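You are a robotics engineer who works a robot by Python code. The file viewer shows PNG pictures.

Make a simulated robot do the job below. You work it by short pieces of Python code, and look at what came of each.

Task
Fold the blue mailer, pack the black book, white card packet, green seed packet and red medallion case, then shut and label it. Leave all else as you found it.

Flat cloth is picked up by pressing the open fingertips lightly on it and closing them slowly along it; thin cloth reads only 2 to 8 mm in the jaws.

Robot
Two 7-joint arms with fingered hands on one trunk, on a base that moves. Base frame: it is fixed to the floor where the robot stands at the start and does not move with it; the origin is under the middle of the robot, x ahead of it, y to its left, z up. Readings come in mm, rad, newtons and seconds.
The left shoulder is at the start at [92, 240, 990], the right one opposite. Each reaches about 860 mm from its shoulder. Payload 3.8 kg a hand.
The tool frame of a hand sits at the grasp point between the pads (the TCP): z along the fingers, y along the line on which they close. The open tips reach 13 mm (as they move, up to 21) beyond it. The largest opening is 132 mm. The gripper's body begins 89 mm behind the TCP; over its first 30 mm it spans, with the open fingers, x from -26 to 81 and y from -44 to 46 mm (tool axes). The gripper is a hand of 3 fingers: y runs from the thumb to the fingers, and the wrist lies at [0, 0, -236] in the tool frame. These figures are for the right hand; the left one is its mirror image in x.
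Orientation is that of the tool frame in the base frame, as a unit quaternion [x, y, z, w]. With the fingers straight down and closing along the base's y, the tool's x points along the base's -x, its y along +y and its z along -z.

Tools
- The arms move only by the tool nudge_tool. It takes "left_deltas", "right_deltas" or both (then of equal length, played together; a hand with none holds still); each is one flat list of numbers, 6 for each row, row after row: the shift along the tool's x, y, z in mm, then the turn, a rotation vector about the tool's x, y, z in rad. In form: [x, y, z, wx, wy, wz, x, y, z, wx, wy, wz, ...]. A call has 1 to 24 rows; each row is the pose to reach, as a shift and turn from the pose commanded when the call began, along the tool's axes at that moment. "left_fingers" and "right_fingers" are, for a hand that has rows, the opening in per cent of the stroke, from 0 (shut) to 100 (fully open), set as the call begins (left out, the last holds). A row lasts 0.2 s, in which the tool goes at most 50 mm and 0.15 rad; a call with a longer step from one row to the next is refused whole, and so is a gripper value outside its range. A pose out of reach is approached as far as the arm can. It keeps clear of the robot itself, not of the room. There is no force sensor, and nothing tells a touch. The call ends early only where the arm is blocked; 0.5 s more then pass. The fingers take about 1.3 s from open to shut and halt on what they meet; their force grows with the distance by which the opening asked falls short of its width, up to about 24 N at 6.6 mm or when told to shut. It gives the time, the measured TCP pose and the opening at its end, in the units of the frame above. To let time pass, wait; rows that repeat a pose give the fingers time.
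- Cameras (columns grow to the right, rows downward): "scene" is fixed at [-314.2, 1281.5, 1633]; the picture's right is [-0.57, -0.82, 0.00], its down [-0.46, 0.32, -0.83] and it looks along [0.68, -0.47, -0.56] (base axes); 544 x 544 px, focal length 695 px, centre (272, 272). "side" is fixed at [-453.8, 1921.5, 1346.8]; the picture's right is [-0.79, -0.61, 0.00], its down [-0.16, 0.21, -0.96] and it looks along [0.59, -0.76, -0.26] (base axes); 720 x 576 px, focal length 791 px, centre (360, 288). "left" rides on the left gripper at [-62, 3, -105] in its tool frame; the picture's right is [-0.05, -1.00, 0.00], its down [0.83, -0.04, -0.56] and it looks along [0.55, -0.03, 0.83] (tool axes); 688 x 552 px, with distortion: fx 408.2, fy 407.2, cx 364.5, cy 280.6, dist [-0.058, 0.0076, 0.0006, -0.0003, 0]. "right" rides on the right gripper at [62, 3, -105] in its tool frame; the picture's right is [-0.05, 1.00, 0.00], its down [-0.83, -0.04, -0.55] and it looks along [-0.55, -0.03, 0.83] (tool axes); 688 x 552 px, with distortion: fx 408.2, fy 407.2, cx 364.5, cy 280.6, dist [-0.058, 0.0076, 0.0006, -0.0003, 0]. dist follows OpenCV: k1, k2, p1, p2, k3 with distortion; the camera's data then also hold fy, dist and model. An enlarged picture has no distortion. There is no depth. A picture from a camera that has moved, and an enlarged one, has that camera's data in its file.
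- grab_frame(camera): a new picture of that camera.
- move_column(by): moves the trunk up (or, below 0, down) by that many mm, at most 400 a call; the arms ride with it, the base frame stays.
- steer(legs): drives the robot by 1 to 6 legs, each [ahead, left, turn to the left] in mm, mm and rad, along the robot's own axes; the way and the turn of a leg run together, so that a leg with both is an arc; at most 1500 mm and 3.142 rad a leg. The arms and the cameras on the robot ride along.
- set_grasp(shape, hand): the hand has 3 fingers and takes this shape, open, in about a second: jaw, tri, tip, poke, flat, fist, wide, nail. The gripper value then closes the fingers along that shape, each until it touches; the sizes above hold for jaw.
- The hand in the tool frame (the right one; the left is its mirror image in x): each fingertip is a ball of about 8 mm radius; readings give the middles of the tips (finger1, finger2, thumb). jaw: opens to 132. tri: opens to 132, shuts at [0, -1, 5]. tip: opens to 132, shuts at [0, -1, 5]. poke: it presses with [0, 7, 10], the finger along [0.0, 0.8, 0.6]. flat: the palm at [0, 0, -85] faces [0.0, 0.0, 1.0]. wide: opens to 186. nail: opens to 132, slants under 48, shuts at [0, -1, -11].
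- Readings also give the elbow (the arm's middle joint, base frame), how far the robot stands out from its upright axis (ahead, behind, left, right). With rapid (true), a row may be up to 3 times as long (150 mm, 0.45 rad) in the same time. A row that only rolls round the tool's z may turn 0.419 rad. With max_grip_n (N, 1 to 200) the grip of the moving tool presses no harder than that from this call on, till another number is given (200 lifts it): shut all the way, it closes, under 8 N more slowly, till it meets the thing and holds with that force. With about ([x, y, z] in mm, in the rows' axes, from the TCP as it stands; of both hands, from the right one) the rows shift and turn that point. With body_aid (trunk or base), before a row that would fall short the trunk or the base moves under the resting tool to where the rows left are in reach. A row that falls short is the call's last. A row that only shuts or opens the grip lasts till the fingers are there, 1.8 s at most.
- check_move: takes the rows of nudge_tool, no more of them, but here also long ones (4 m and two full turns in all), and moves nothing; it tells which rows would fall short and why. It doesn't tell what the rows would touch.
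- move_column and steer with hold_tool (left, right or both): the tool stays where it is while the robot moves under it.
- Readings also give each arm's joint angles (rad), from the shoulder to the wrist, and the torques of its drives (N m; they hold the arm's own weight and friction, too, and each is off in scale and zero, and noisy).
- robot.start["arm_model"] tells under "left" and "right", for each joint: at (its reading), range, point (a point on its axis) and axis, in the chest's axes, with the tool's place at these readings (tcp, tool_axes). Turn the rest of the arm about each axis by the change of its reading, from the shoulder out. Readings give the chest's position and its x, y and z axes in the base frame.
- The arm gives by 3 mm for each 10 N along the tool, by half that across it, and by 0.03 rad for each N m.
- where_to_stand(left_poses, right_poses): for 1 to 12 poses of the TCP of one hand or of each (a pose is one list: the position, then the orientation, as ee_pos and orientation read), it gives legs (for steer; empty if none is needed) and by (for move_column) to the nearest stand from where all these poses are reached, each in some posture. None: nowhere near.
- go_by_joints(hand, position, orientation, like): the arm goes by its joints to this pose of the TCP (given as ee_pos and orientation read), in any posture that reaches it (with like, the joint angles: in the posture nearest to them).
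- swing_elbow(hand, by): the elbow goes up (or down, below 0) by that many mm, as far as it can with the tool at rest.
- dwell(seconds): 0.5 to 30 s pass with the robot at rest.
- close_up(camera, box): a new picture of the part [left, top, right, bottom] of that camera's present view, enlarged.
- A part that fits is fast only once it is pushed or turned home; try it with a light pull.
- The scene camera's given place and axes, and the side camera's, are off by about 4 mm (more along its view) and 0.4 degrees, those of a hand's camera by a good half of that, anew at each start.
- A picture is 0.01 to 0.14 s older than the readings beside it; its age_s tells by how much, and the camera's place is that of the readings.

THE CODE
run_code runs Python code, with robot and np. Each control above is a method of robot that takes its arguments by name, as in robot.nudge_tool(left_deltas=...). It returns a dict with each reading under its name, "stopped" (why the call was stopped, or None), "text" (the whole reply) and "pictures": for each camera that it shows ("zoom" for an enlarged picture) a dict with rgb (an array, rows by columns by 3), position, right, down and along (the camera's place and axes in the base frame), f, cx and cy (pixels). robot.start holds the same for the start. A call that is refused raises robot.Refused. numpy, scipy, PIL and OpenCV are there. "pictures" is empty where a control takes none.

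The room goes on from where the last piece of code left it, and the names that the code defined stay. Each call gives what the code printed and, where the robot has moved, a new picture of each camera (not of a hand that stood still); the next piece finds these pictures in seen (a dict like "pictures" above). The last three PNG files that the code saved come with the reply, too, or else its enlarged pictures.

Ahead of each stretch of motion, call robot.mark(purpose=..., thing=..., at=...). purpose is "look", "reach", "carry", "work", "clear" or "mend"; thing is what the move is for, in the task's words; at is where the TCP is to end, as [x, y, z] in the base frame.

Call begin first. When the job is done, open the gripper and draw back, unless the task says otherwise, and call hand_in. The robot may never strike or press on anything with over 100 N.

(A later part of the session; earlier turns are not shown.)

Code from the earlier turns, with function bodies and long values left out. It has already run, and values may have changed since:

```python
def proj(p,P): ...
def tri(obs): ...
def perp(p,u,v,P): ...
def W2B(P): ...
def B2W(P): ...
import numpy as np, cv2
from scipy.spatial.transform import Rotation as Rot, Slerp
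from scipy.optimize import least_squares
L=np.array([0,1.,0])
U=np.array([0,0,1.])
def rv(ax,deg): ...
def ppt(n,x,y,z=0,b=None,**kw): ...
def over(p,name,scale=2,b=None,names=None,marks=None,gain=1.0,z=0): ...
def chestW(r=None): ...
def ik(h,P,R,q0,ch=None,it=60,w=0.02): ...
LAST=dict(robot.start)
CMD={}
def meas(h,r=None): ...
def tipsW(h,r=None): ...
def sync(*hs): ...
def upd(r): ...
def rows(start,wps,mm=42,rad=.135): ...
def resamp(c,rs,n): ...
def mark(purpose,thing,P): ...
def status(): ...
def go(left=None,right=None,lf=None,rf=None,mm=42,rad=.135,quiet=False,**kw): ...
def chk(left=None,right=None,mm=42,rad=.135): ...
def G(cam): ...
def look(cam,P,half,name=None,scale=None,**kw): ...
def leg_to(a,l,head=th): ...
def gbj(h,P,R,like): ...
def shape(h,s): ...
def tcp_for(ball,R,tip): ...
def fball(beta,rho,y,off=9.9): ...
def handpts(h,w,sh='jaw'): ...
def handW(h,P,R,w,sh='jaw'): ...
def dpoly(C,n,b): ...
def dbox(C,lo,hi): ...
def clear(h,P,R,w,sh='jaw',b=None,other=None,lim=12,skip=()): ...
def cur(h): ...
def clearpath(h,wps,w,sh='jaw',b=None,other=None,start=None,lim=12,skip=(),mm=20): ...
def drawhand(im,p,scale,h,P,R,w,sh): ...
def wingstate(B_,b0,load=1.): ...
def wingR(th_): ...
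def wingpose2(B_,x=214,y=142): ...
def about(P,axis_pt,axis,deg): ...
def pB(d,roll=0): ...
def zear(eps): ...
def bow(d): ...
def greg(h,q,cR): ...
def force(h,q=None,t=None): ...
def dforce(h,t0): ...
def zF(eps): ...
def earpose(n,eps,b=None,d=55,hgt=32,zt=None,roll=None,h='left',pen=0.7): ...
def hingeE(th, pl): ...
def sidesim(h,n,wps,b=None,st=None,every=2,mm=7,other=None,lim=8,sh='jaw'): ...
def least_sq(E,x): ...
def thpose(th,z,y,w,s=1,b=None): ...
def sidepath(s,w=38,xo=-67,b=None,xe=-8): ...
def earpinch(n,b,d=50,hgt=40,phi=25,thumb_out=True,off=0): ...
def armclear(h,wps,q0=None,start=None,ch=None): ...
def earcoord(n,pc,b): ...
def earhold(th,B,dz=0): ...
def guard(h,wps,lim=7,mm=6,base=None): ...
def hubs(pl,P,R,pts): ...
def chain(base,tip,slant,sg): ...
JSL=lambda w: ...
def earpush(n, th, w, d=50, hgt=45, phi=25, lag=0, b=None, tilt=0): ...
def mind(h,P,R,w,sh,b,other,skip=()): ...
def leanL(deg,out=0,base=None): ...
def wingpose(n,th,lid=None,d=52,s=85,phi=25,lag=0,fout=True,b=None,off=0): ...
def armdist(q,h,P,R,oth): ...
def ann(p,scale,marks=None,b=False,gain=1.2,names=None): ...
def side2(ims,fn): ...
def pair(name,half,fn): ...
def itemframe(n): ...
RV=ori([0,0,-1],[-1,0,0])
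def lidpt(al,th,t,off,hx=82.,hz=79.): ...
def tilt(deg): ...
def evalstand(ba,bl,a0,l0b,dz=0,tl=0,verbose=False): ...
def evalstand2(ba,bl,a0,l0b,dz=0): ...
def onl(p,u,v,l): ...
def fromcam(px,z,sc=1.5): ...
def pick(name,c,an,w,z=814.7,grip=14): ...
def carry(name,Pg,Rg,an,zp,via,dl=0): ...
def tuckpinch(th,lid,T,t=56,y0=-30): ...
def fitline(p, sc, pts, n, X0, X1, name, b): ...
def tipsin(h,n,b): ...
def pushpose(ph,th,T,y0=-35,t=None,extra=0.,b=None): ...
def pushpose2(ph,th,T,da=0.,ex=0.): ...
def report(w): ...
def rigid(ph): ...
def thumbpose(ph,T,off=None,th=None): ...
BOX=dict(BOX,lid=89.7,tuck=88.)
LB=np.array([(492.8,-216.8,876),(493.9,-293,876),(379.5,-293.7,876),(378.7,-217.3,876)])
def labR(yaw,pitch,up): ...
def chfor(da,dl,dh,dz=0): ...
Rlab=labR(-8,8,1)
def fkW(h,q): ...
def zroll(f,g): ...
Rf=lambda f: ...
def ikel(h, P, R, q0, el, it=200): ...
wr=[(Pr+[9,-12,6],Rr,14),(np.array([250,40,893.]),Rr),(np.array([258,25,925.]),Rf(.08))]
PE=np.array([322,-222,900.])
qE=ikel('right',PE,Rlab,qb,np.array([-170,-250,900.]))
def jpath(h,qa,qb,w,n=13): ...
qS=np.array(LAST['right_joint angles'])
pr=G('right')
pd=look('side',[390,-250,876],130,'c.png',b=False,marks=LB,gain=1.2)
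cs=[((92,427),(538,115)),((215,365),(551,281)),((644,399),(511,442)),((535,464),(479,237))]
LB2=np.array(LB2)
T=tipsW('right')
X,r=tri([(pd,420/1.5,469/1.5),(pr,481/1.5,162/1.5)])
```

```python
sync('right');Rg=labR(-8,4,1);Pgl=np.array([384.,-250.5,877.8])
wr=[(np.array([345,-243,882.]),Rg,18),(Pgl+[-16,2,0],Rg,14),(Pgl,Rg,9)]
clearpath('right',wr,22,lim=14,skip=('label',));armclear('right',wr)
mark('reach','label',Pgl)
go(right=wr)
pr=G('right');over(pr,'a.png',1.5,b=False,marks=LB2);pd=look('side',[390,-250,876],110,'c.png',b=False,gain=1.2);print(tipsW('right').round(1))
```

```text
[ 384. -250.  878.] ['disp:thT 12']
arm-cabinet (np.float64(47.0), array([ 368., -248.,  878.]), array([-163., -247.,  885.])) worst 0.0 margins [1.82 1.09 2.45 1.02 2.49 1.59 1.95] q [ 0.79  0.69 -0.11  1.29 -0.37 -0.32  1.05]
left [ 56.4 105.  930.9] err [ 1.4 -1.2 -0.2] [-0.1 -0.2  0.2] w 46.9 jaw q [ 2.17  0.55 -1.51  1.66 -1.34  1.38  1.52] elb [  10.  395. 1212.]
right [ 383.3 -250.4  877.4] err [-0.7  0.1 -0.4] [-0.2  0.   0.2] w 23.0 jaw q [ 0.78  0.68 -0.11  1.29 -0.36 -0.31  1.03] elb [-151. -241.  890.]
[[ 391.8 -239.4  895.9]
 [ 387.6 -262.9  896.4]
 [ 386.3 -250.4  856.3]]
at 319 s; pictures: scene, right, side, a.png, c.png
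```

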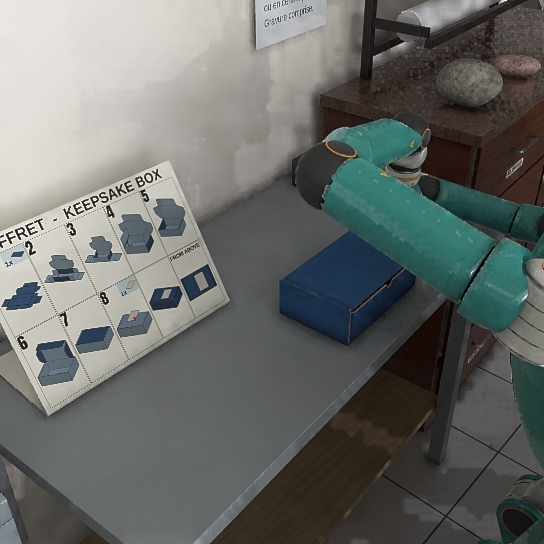

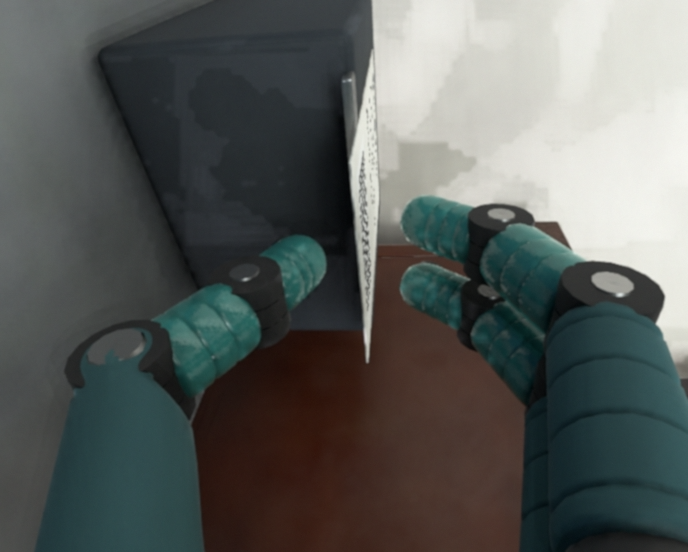

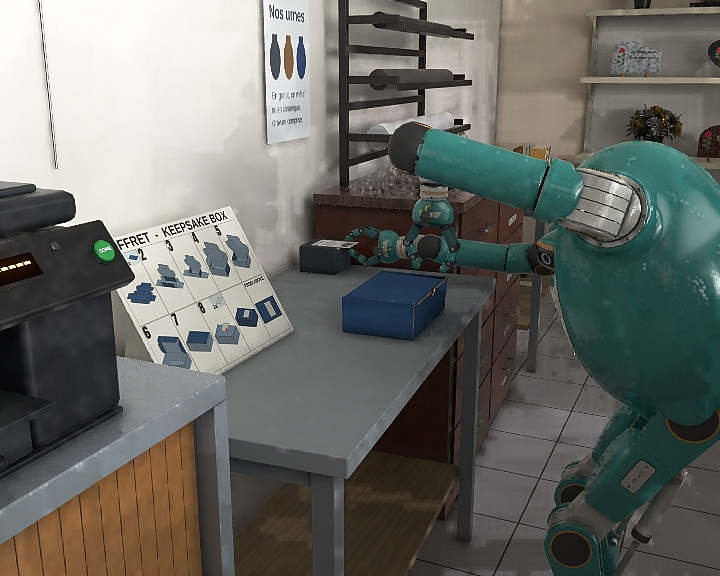

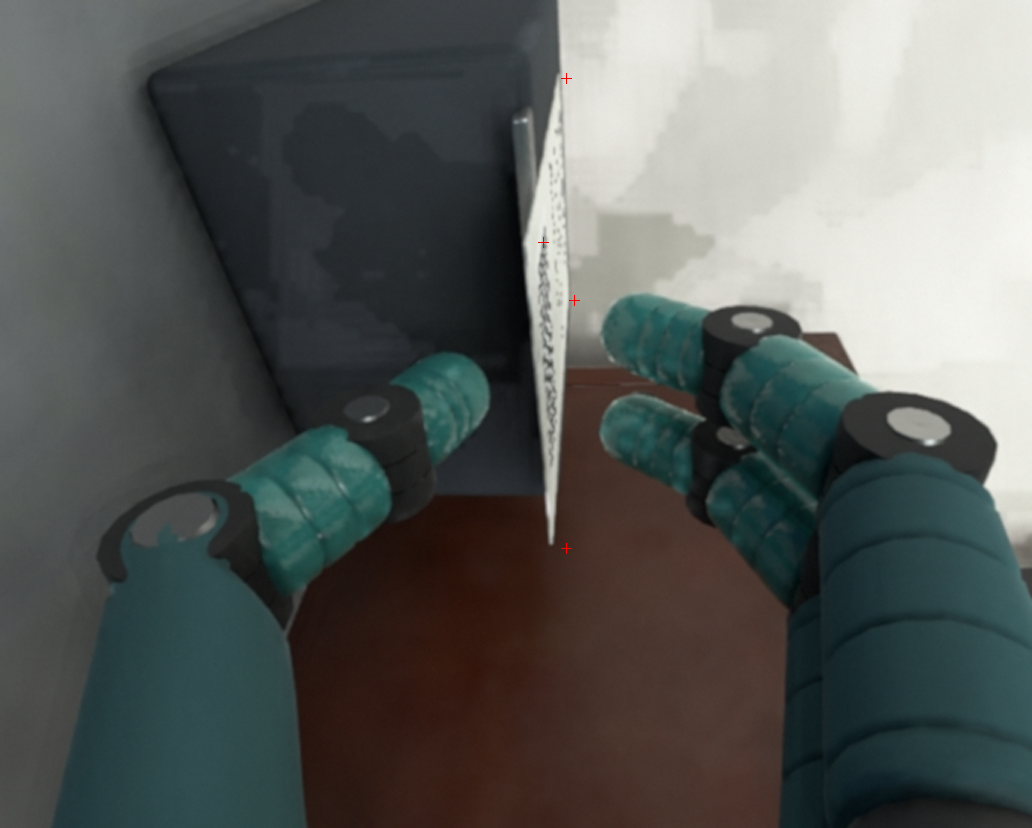

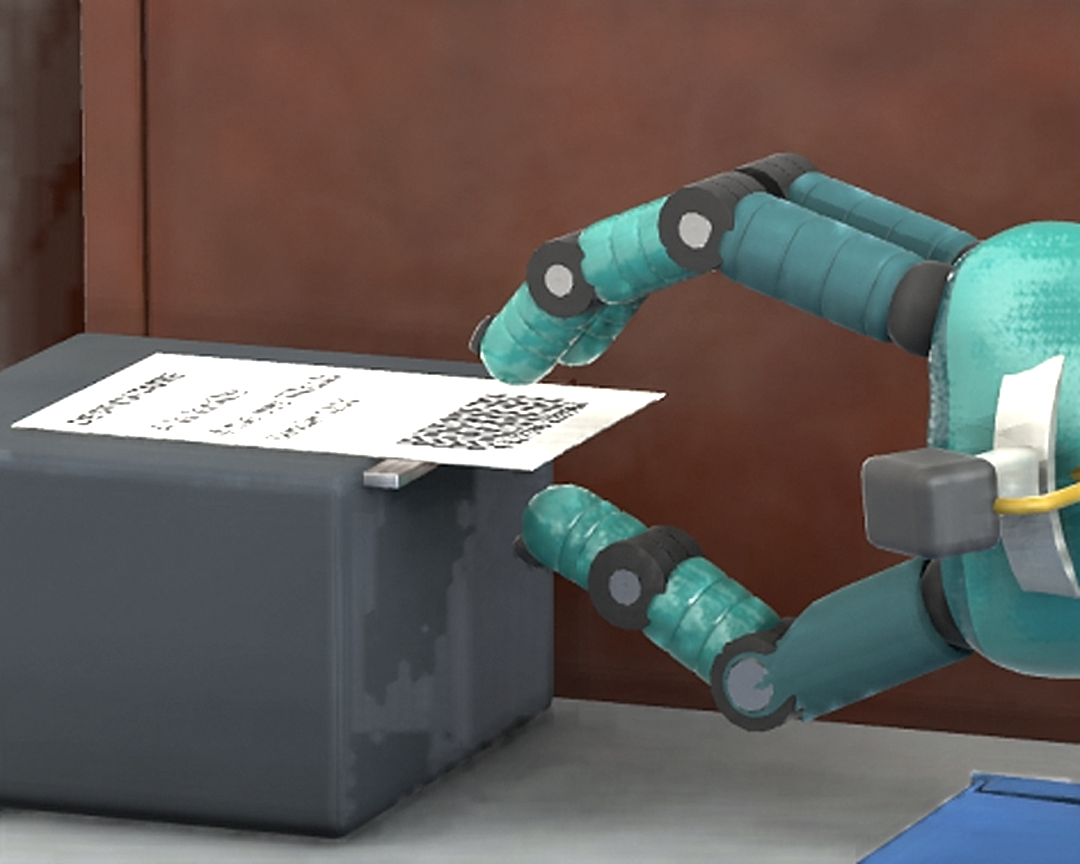

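```python
Pgl=Pgl+[2,0,0]
go(right=[(Pgl,Rg)],rf=0,max_grip_n=12);print(LAST['right_fingertips'])
t0r=np.array(LAST['right_joint torques'])
mark('carry','label',Pgl+[-25,3,16])
go(right=[(Pgl+[-4,0,4],Rg),(Pgl+[-12,1,10],Rg),(Pgl+[-25,3,16],Rg,10)]);print(dforce('right',t0r),LAST['right_fingertips'])
pr=G('right');over(pr,'a.png',1.5,b=False);pd=look('side',[410,-250,876],130,'c.png',b=False,gain=1.2,marks=LB)
```

```text
left [ 56.4 105.  930.9] err [ 1.4 -1.2 -0.2] [-0.1 -0.2  0.2] w 46.9 jaw q [ 2.17  0.55 -1.51  1.66 -1.34  1.38  1.52] elb [  10.  395. 1212.]
right [ 385.5 -251.4  875.3] err [-0.5 -0.9 -2.5] [-0.2  0.   0.2] w 11.1 jaw q [ 0.79  0.68 -0.11  1.28 -0.36 -0.31  1.03] elb [-145. -239.  887.]
[[11.4, 13.5, 5.2], [-11.5, 13.5, 4.7], [0.2, -14.9, 3.8]]
left [ 56.4 105.  931. ] err [ 1.4 -1.2 -0.1] [-0.1 -0.2  0.2] w 46.9 jaw q [ 2.17  0.55 -1.51  1.66 -1.34  1.39  1.52] elb [  10.  395. 1212.]
right [ 361.3 -248.3  891.3] err [ 0.3 -0.8 -2.5] [-0.2  0.1  0.3] w 0.2 jaw q [ 0.72  0.75 -0.13  1.44 -0.31 -0.41  1.05] elb [-167. -261.  890.]
(array([ 0.3, -2.7, -0.9]), array([ 0.02, -0.51,  0.61])) [[11.5, 4.9, 4.9], [-11.8, 5.4, 5.0], [-0.1, -6.9, 2.4]]
at 321 s; pictures: scene, right, side, a.png, c.png
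```

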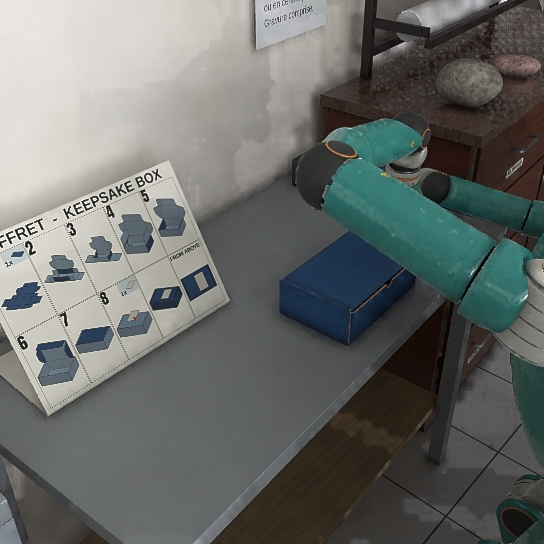

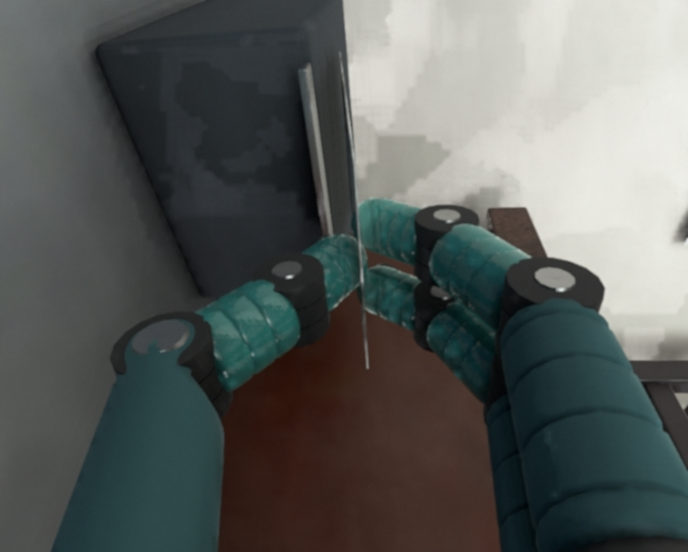

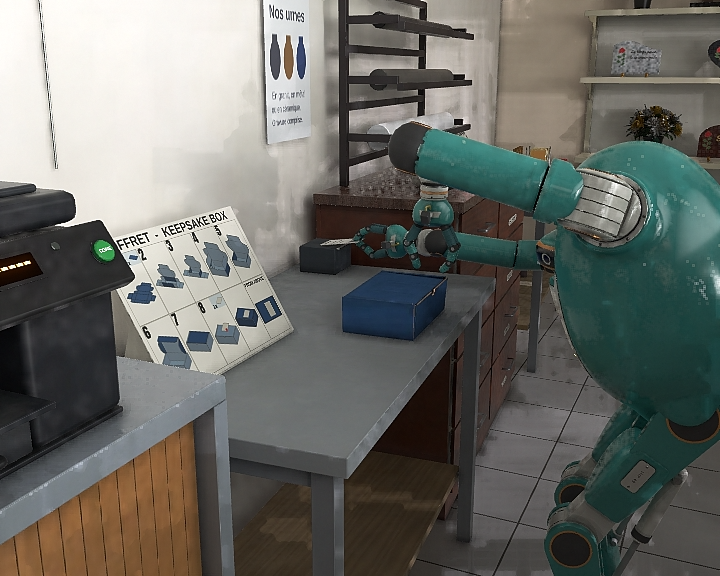

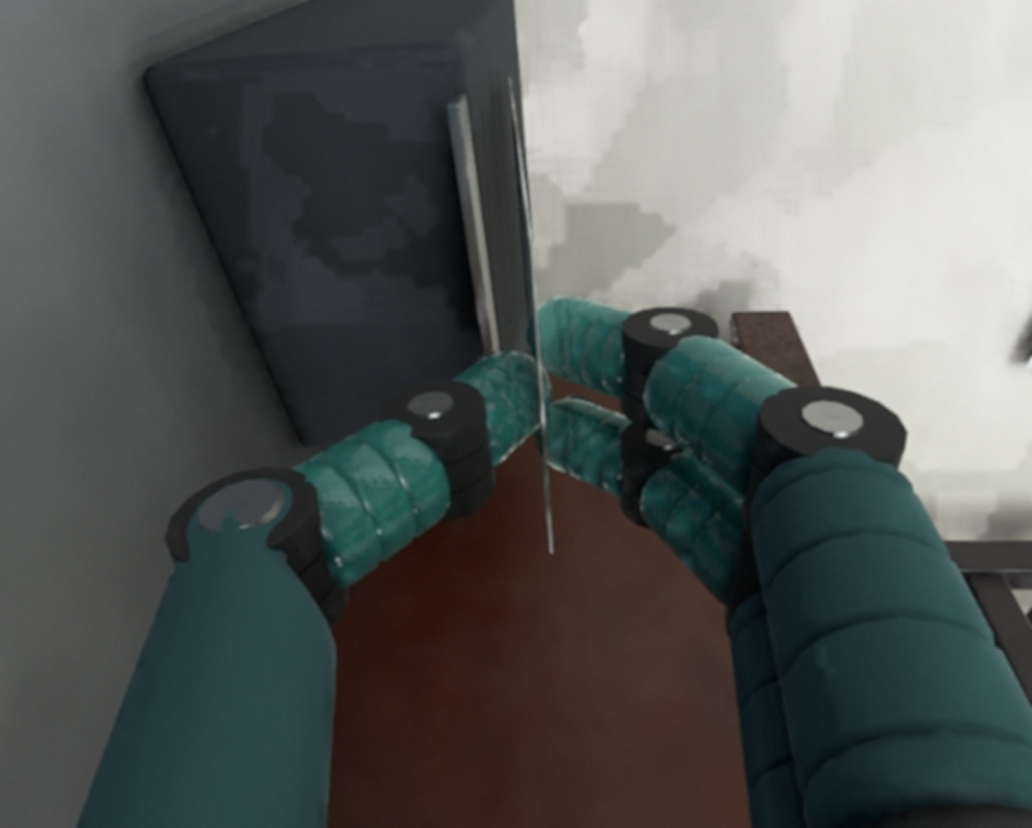

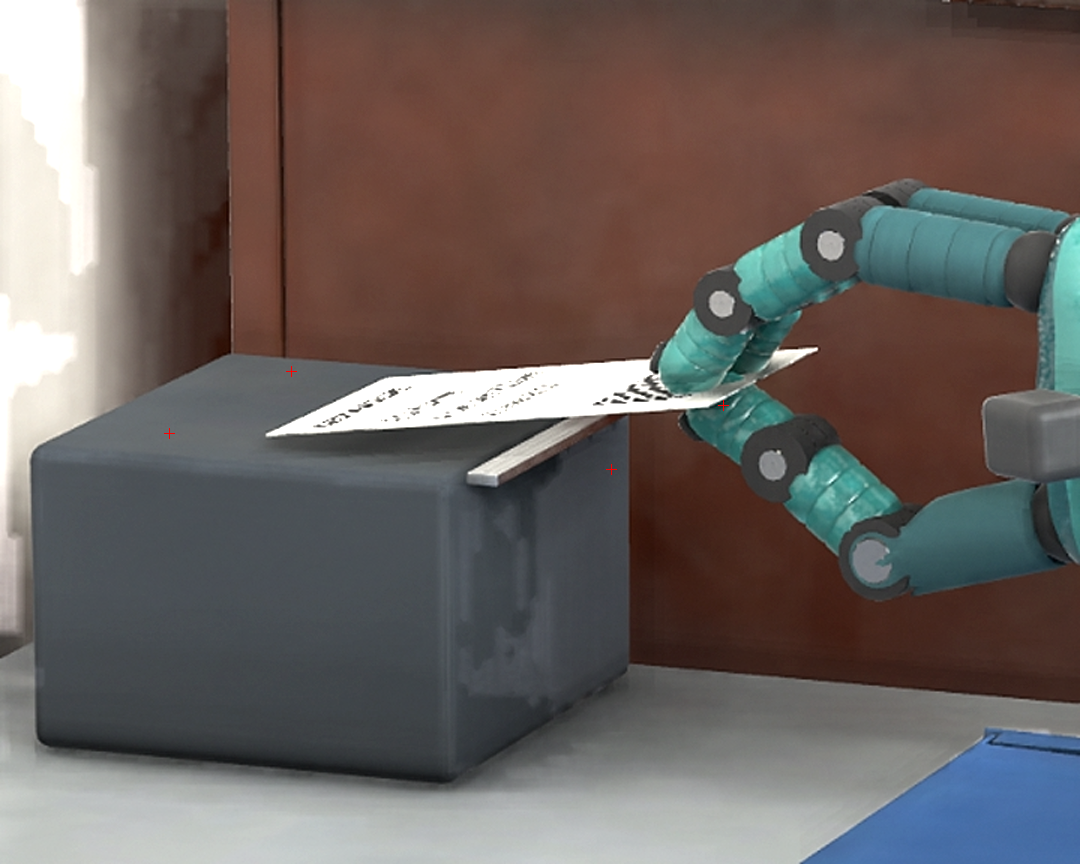

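```python
base0=B2W([*LAST['robot x, y, heading'][:2],0]);h0=LAST['robot x, y, heading'][2];cp,cR=chestW()
da,dl,dh=-70,70,-14
def ride(P,R,f=1.): Rz=rv(U,dh*f);return base0+np.array([da,dl,0])*f+Rz@(P-base0),Rz@R
def unride(P,R): Rz=rv(U,-dh);return base0+Rz@(P-base0-[da,dl,0]),Rz@R
PLh=unride(np.array([205,205,950.]),RV);PRh=unride(np.array([72,-35,952.]),labR(-8,14,1));print(PLh[0],PRh[0])
Pr,Rr=CMD['right'];Pl,Rl=CMD['left']
wr=[(Pr+[-15,3,25],Rr,16),(np.array([300,-195,940.]),labR(-6,8,1),34),(np.array([235,-80,952.]),labR(0,12,1)),PRh]
wl=[(np.array([90,170,948.]),Rl),PLh]
rr=rows(CMD['right'],wr);rl=resamp(CMD['left'],rows(CMD['left'],wl),len(rr))
for (P,R),(P2,R2) in zip(rr,rl):
    o=clear('right',P,R,1,other=(P2,R2,47,'jaw'),lim=20,skip=('label',));o2=clear('left',P2,R2,47,lim=20)
    if o or o2: print(P.round(0),o,P2.round(0),o2)
qr=armclear('right',wr);ql=armclear('left',wl)
for f in (.25,.5,.75,1):
    a=ride(*PRh,f);b=ride(*PLh,f);print(a[0].round(0),clear('right',*a,1,lim=30),b[0].round(0),clear('left',*b,47,lim=30))
print(leg_to(base0[0]+da,base0[1]+dl,h0+np.radians(dh)),LAST['stands out'])
```

```text
[264.05995    293.22439646 950.        ] [193.07187335  28.17781004 952.        ]
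arm-cabinet (np.float64(43.0), array([ 346., -244.,  919.]), array([-177., -277.,  901.])) worst 0.0 margins [1.77 1.06 2.07 0.2  2.62 0.73 1.96] q [ 0.74  0.66 -0.49  2.31 -0.18 -1.28  0.89]
arm-cabinet (np.float64(448.0), array([ 73., 138., 940.]), array([   8.,  428., 1217.])) worst 0.0 margins [0.8  1.04 0.99 0.83 1.54 0.48 1.55] q [ 2.08  0.69 -1.57  0.93 -1.27  1.52  0.9 ]
[166.  11. 952.] [] [253. 271. 950.] []
[137.  -5. 952.] [] [239. 249. 950.] []
[105. -20. 952.] [] [223. 227. 950.] []
[ 72. -35. 952.] [] [205. 205. 950.] []
[-77.84874053821616, 61.55061815543067, -0.24434609527920614] [751.0, 280.0, 309.0, 506.0]
at 321 s; pictures: none, as the robot has not moved
```

```python
mark('carry','label',[75,116,925])
go(right=wr,left=wl)
r=upd(robot.steer(legs=[leg_to(base0[0]+da,base0[1]+dl,h0+np.radians(dh))]));sync();status();cp,cR=chestW()
print(B2W([*LAST['robot x, y, heading'][:2],0]))
pr=G('right');pl=G('left');pd=look('side',[130,40,910],170,'c.png',gain=1.2,names=['lid','F','SL','SR']);ps=look('scene',[130,40,910],190,'b.png',gain=1.2,names=['lid','F','SL','SR']);over(pl,'a.png',1.5,names=['lid','F','SL','SR'])
```

```text
left [266.1 290.6 950.6] err [ 2.1 -2.6  0.6] [-0.1 -0.2 -0.3] w 46.9 jaw q [ 2.06  0.69 -1.52  0.93 -1.32  1.54  0.91] elb [  10.  452. 1187.]
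right [191.7  27.8 948.8] err [-1.4 -0.4 -3.2] [-0.2  0.3  0.2] w 0.2 jaw q [ 0.74  0.66 -0.5   2.31 -0.19 -1.28  0.88] elb [-162. -231.  870.]
left [205.2 202.5 951.2] err [0. 0. 0.] [0. 0. 0.] w 46.9 jaw q [ 2.06  0.69 -1.52  0.94 -1.32  1.54  0.91] elb [  -4.  420. 1189.]
right [ 71.4 -33.1 950. ] err [0. 0. 0.] [0. 0. 0.] w 0.2 jaw q [ 0.74  0.66 -0.5   2.31 -0.18 -1.28  0.88] elb [-335. -199.  871.]
[-444.25289993  238.06390087    0.        ]
at 326 s; pictures: scene, right, left, side, c.png, b.png, a.png
```

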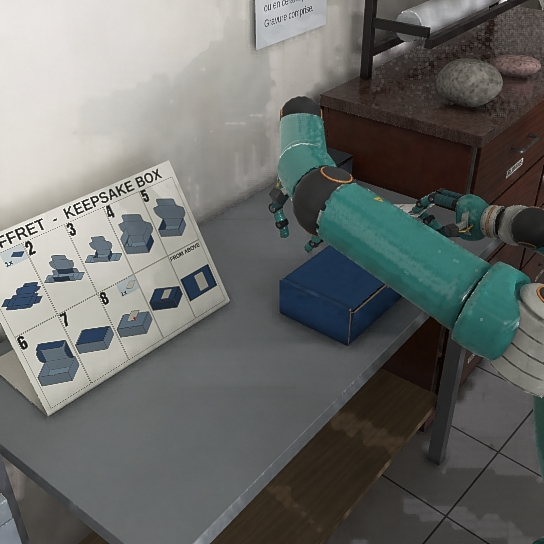

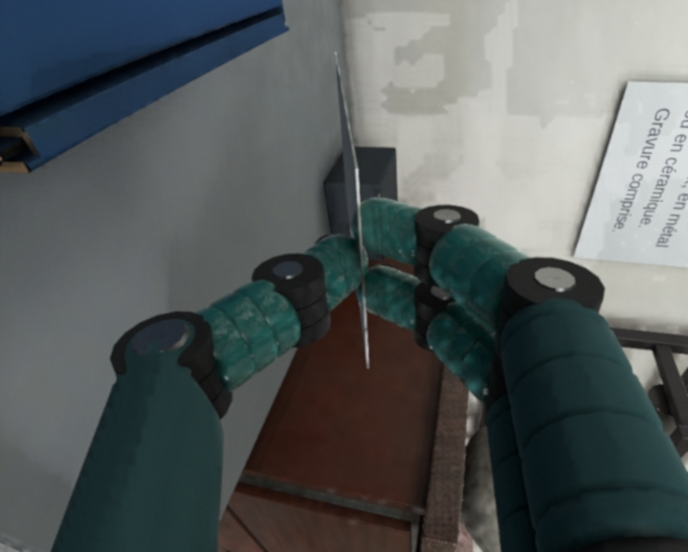

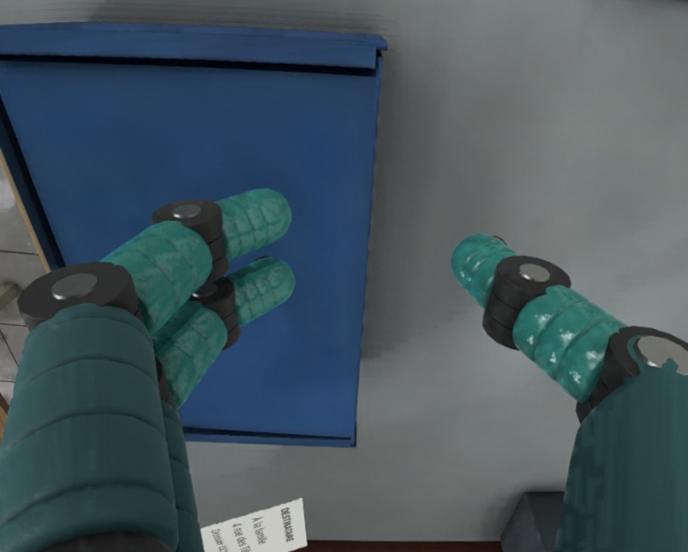

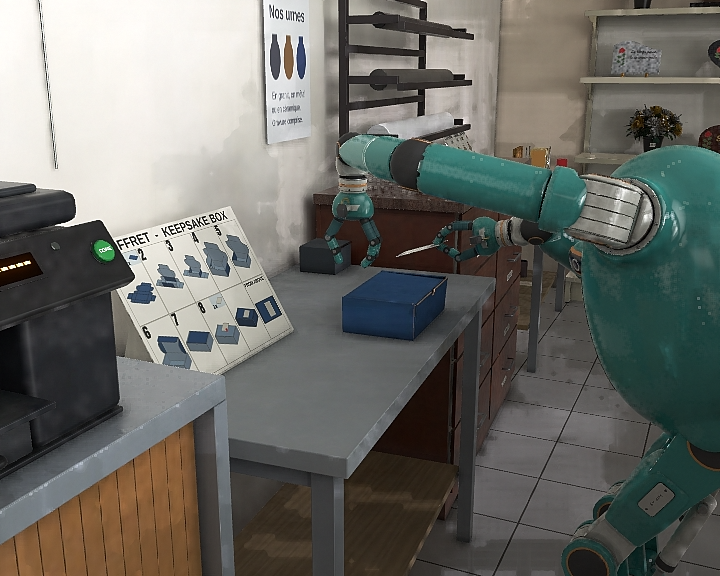

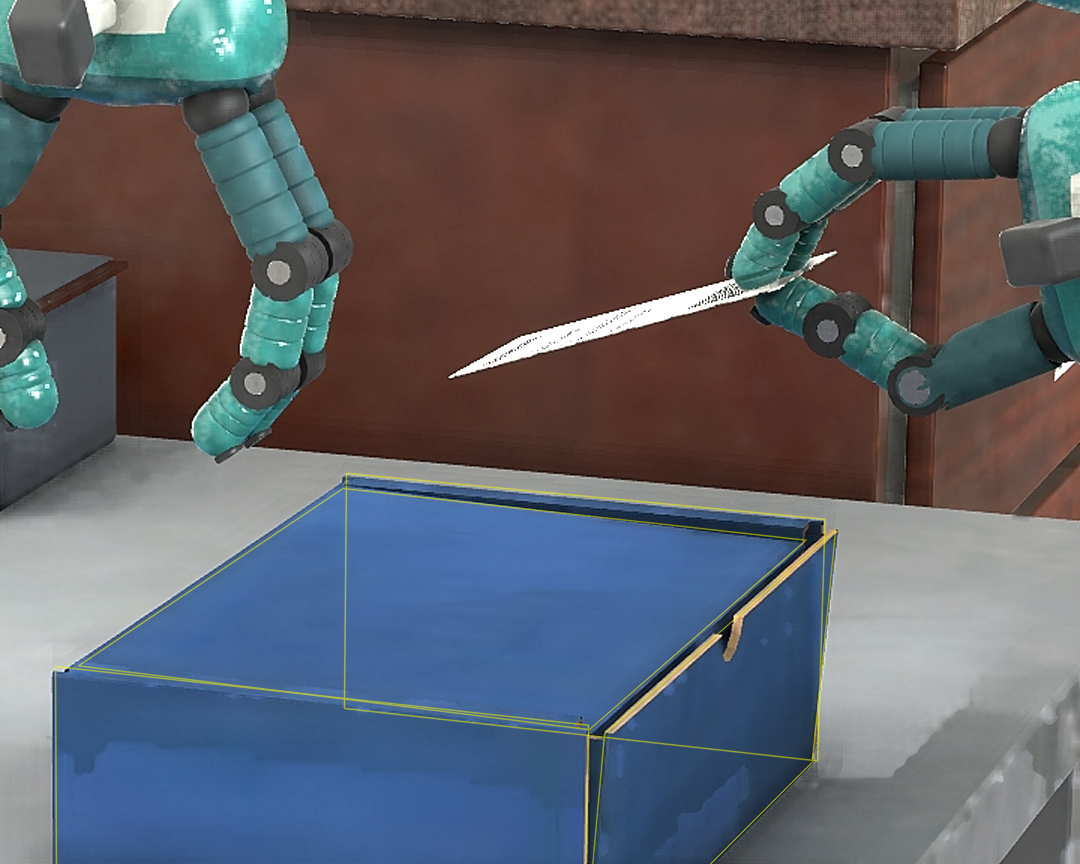

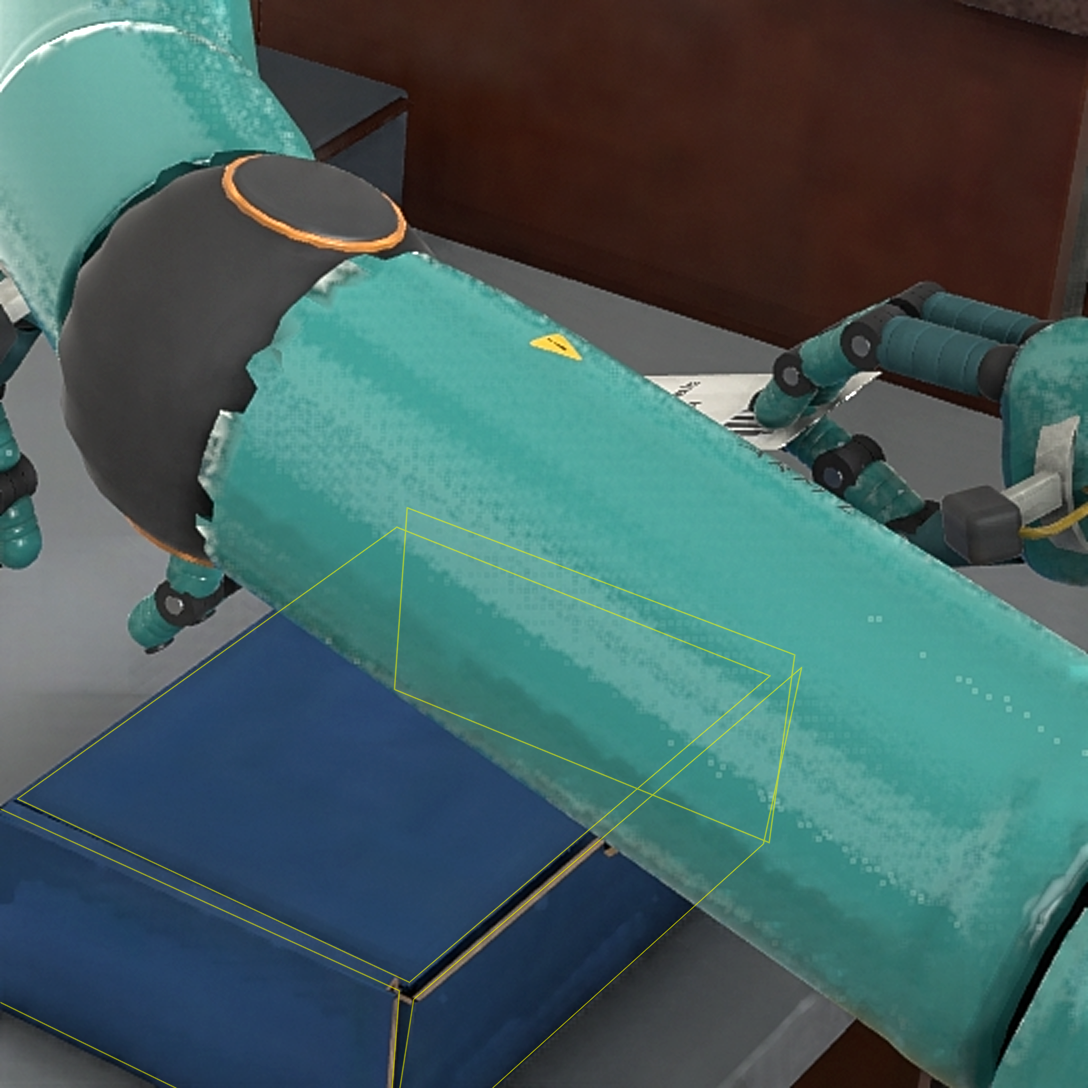

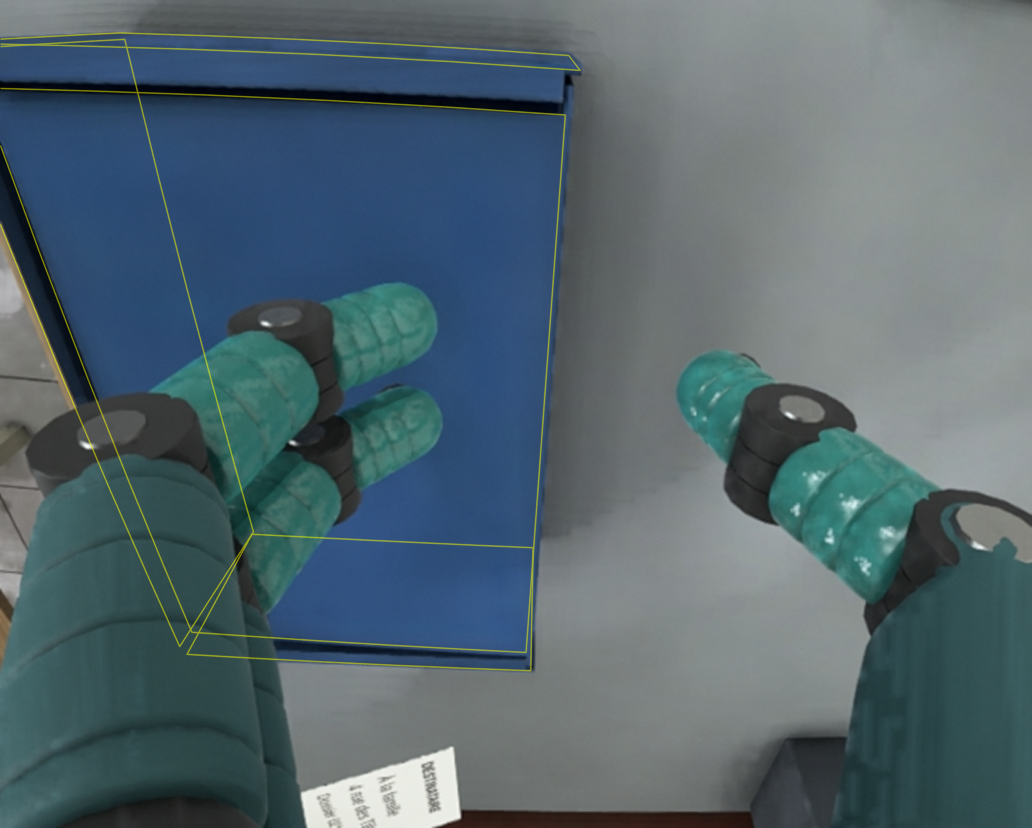

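```python
LC=np.array([[57,38,0],[57,-38,0],[-57,-38,0],[-57,38,0.]]) # far-left, far-right, near-right, near-left
def fitlabel(obs,P,R):
    def res(x):
        Rr_=R@Rot.from_rotvec(x[3:]).as_matrix();return np.concatenate([perp(p,u/sc,v/sc,W2B(P+x[:3]+Rr_@LC[i])) for p,sc,u,v,i in obs])
    s=least_squares(res,np.zeros(6));Rr_=R@Rot.from_rotvec(s.x[3:]).as_matrix()
    print((P+s.x[:3]).round(1),'yaw pitch roll',Rot.from_matrix(Rr_).as_euler('ZYX',degrees=True).round(1),'res',np.linalg.norm(s.fun.reshape(-1,3),axis=1).round(1));return P+s.x[:3],Rr_
Pm,Rm=meas('right')
obs=[(pd,1.5,447,378,0),(pd,1.5,836,252,2),(ps,2,881,374,2),(ps,2,778,449,3),(pl,1.5,453,746,0),(pl,1.5,461,819,1),(pr,1,335,52,0),(pr,1,368,368,2),(pr,1,358,170,3)]
PL_,RL_=fitlabel(obs,Pm+[50,0,-15],rv(L,17))
relP=Rm.T@(PL_-Pm);relR=Rm.T@RL_;print(relP.round(1),((tipsW('right')-PL_)@RL_).round(1))
pb=look('scene',[352,335,865],75,'b.png',b=False,gain=1.2);pb2=look('side',[370,370,880],130,'c.png',b=False,gain=1.2)
```

```text
[119.2 -34.6 933.4] yaw pitch roll [ 1.  18.5  1.9] res [0.4 0.3 0.8 1.2 1.  1.2 1.8 1.5 0.5]
[ 5.  -4.4 50.2] [[-44.5  13.    5.9]
 [-47.8 -10.1   6.1]
 [-47.7   1.9  -6.2]]
at 326 s; pictures: b.png, c.png
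```

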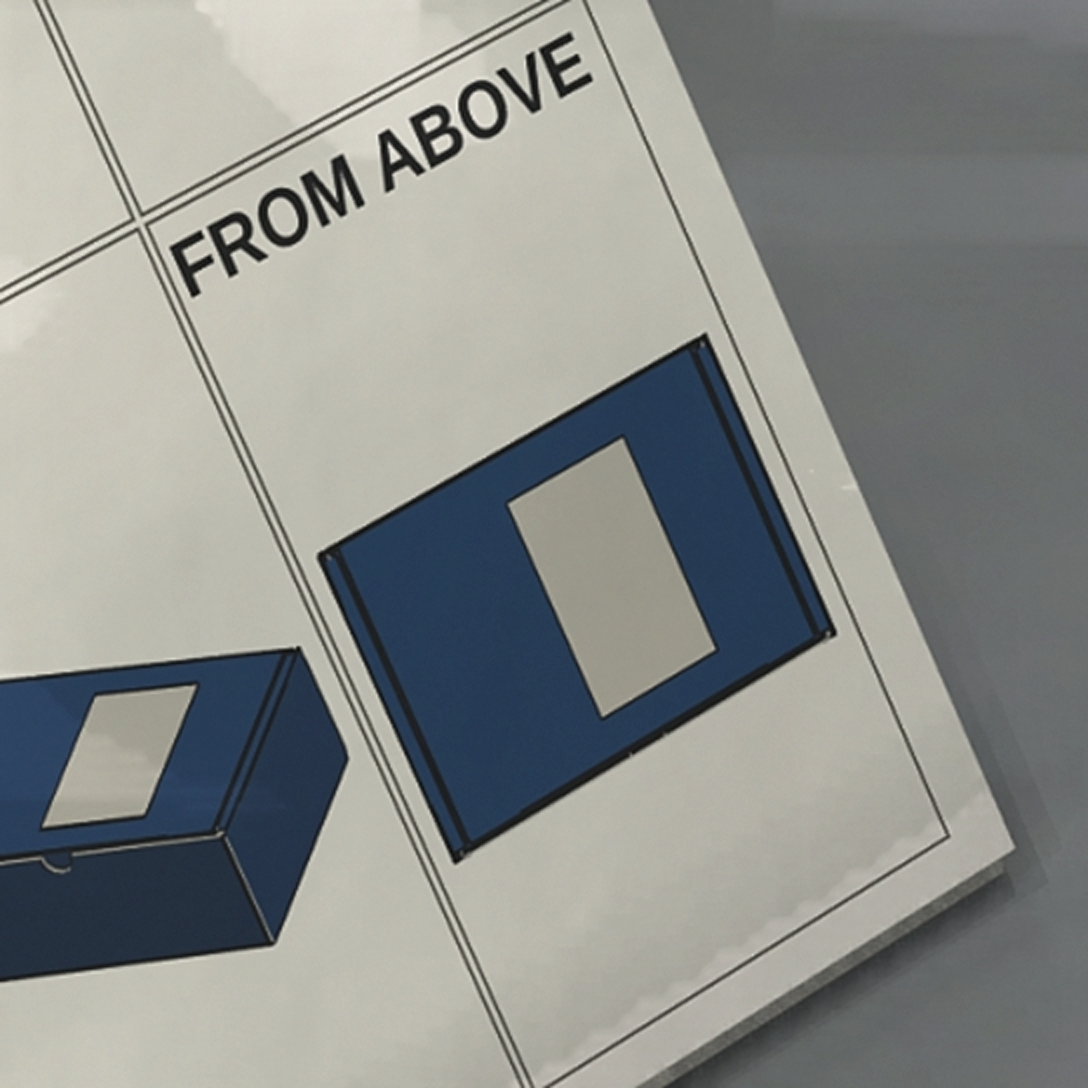

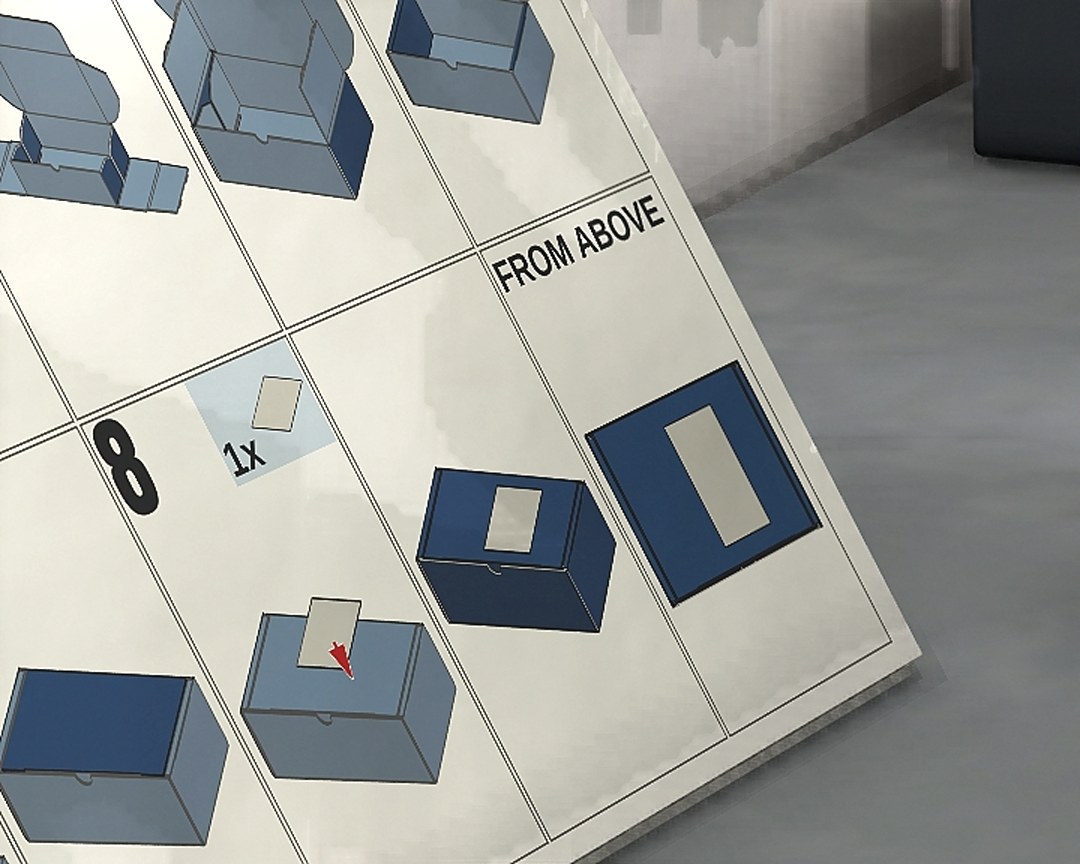

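```python
H=cv2.getPerspectiveTransform(np.float32([[319,554],[706,335],[835,633],[457,862]]),np.float32([[80.6,124.4],[80.6,-124.4],[-80.6,-124.4],[-80.6,124.4]]))
Q=cv2.perspectiveTransform(np.float32([[[507,503],[624,436],[718,650],[603,718]]]),H)[0];print(Q.round(1),Q.mean(0))
# lid frame of the target: hinge at x=79.2 -> lid coordinate 156.7+79.2-x
xt,yt=-0.5,-18.4
Ct=ppt('lid',156.7+79.2-xt,yt,-1.4);Rt=rv(U,BOX['yaw']);print('target centre',Ct.round(1),'far',ppt('lid',156.7+79.2-xt-57,yt,-1.4).round(1),'near',ppt('lid',156.7+79.2-xt+57,yt,-1.4).round(1))
Far=ppt('lid',156.7+79.2-xt-57,yt,-1.4)
def laypose(inc,h,extra=0):
    # label inclined by inc about its far edge, which is h above the lid; hand pitched 'extra' more than the free hang
    Rl_=Rt@rv(L,inc);Pl_=Far+[0,0,h]-Rl_@[57,0,0];R=Rl_@relR.T;P=Pl_-R@relP
    if extra:
        piv=Pl_+Rl_@[-47,1.5,0];Rx=rv(Rl_[:,1],extra);P=piv+Rx@(P-piv);R=Rx@R
    return P,R
for inc,h,ex in ((22,12,0),(22,0,0),(20,0,0),(16,0,10),(13,0,18)):
    P,R=laypose(inc,h,ex);print(inc,h,ex,P.round(1),'pitch',np.degrees(np.arcsin(-R[2,2])).round(1),clear('right',P,R,0,lim=14,other=cur('left')),ik('right',P,R,np.array(LAST['right_joint angles']))[0].round(2))
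```

```text
[[ 57.3  18.6]
 [ 57.3 -57.4]
 [-57.6 -57.7]
 [-57.1  18. ]] [ -0.03124046 -19.644196  ]
target centre [124.5 113.2 880.1] far [181.5 112.5 881. ] near [ 67.5 113.9 879.3]
22 12 0 [ 81.9 116.1 933.7] pitch 17.3 [] [ 0.94  0.26 -0.79  2.11 -0.47 -1.55  0.87]
22 0 0 [ 81.9 116.1 921.7] pitch 17.3 ['F:thp 12'] [ 0.91  0.27 -0.8   2.1  -0.49 -1.52  0.88]
20 0 0 [ 80.5 116.1 918.2] pitch 15.4 ['F:thm 8', 'lid:thm 10', 'tuck:thm 11'] [ 0.88  0.27 -0.82  2.09 -0.54 -1.47  0.9 ]
16 0 10 [ 78.5 116.1 911.6] pitch 21.3 ['F:thm 6', 'lid:thm 8', 'tuck:thm 9'] [ 0.93  0.26 -0.79  2.1  -0.43 -1.57  0.86]
13 0 18 [ 77.3 116.1 906.6] pitch 26.2 ['F:thm 5', 'lid:thm 5', 'tuck:thm 7'] [ 0.96  0.26 -0.77  2.09 -0.34 -1.65  0.83]
at 326 s; pictures: none, as the robot has not moved
```

```python
xt,yt=-0.3,-19.0;Far=ppt('lid',156.7+79.2-xt-57,yt,-1.4)
Ph,Rh=laypose(20,10)
wr=[(Ph+[-4,-50,18],Rh,34),(Ph+[0,-6,5],Rh,24),(Ph,Rh)]
clearpath('right',wr,0,lim=14,other=cur('left'));chk(right=wr+[laypose(13,0,18)])
mark('carry','label',laypose(13,0,18)[0])
go(right=wr)
TG=np.array([ppt('lid',156.7+79.2-xt-c[0],yt+c[1],-1.4) for c in LC])
Pm,Rm=meas('right');LW=(Pm+Rm@relP)+LC@(Rm@relR).T
pr=G('right');pl=G('left');pd=look('side',[125,115,900],120,'c.png',gain=1.2,b=False,marks=np.vstack([TG,LW]));over(pl,'a.png',1.5,b=False,marks=np.vstack([TG,LW]));over(pr,'b.png',1.5,b=False,marks=np.vstack([TG,LW]),gain=1.3)
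```

```text
every row is in reach
right fingertips at the last pose, as now bent (base frame): [[489.0, 496.0, 908.0], [492.0, 473.0, 909.0], [484.0, 483.0, 899.0]]
left [205.2 202.  950.9] err [ 0.  -0.5 -0.3] [0. 0. 0.] w 46.9 jaw q [ 2.06  0.69 -1.52  0.94 -1.32  1.54  0.91] elb [  -4.  420. 1189.]
right [ 80.5 114.2 928.3] err [-0.2 -1.3  0.1] [-0.1  0.1 -0.1] w 0.2 jaw q [ 0.91  0.27 -0.81  2.11 -0.52 -1.51  0.88] elb [-271.  -74.  846.]
at 327 s; pictures: scene, right, side, c.png, a.png, b.png
```

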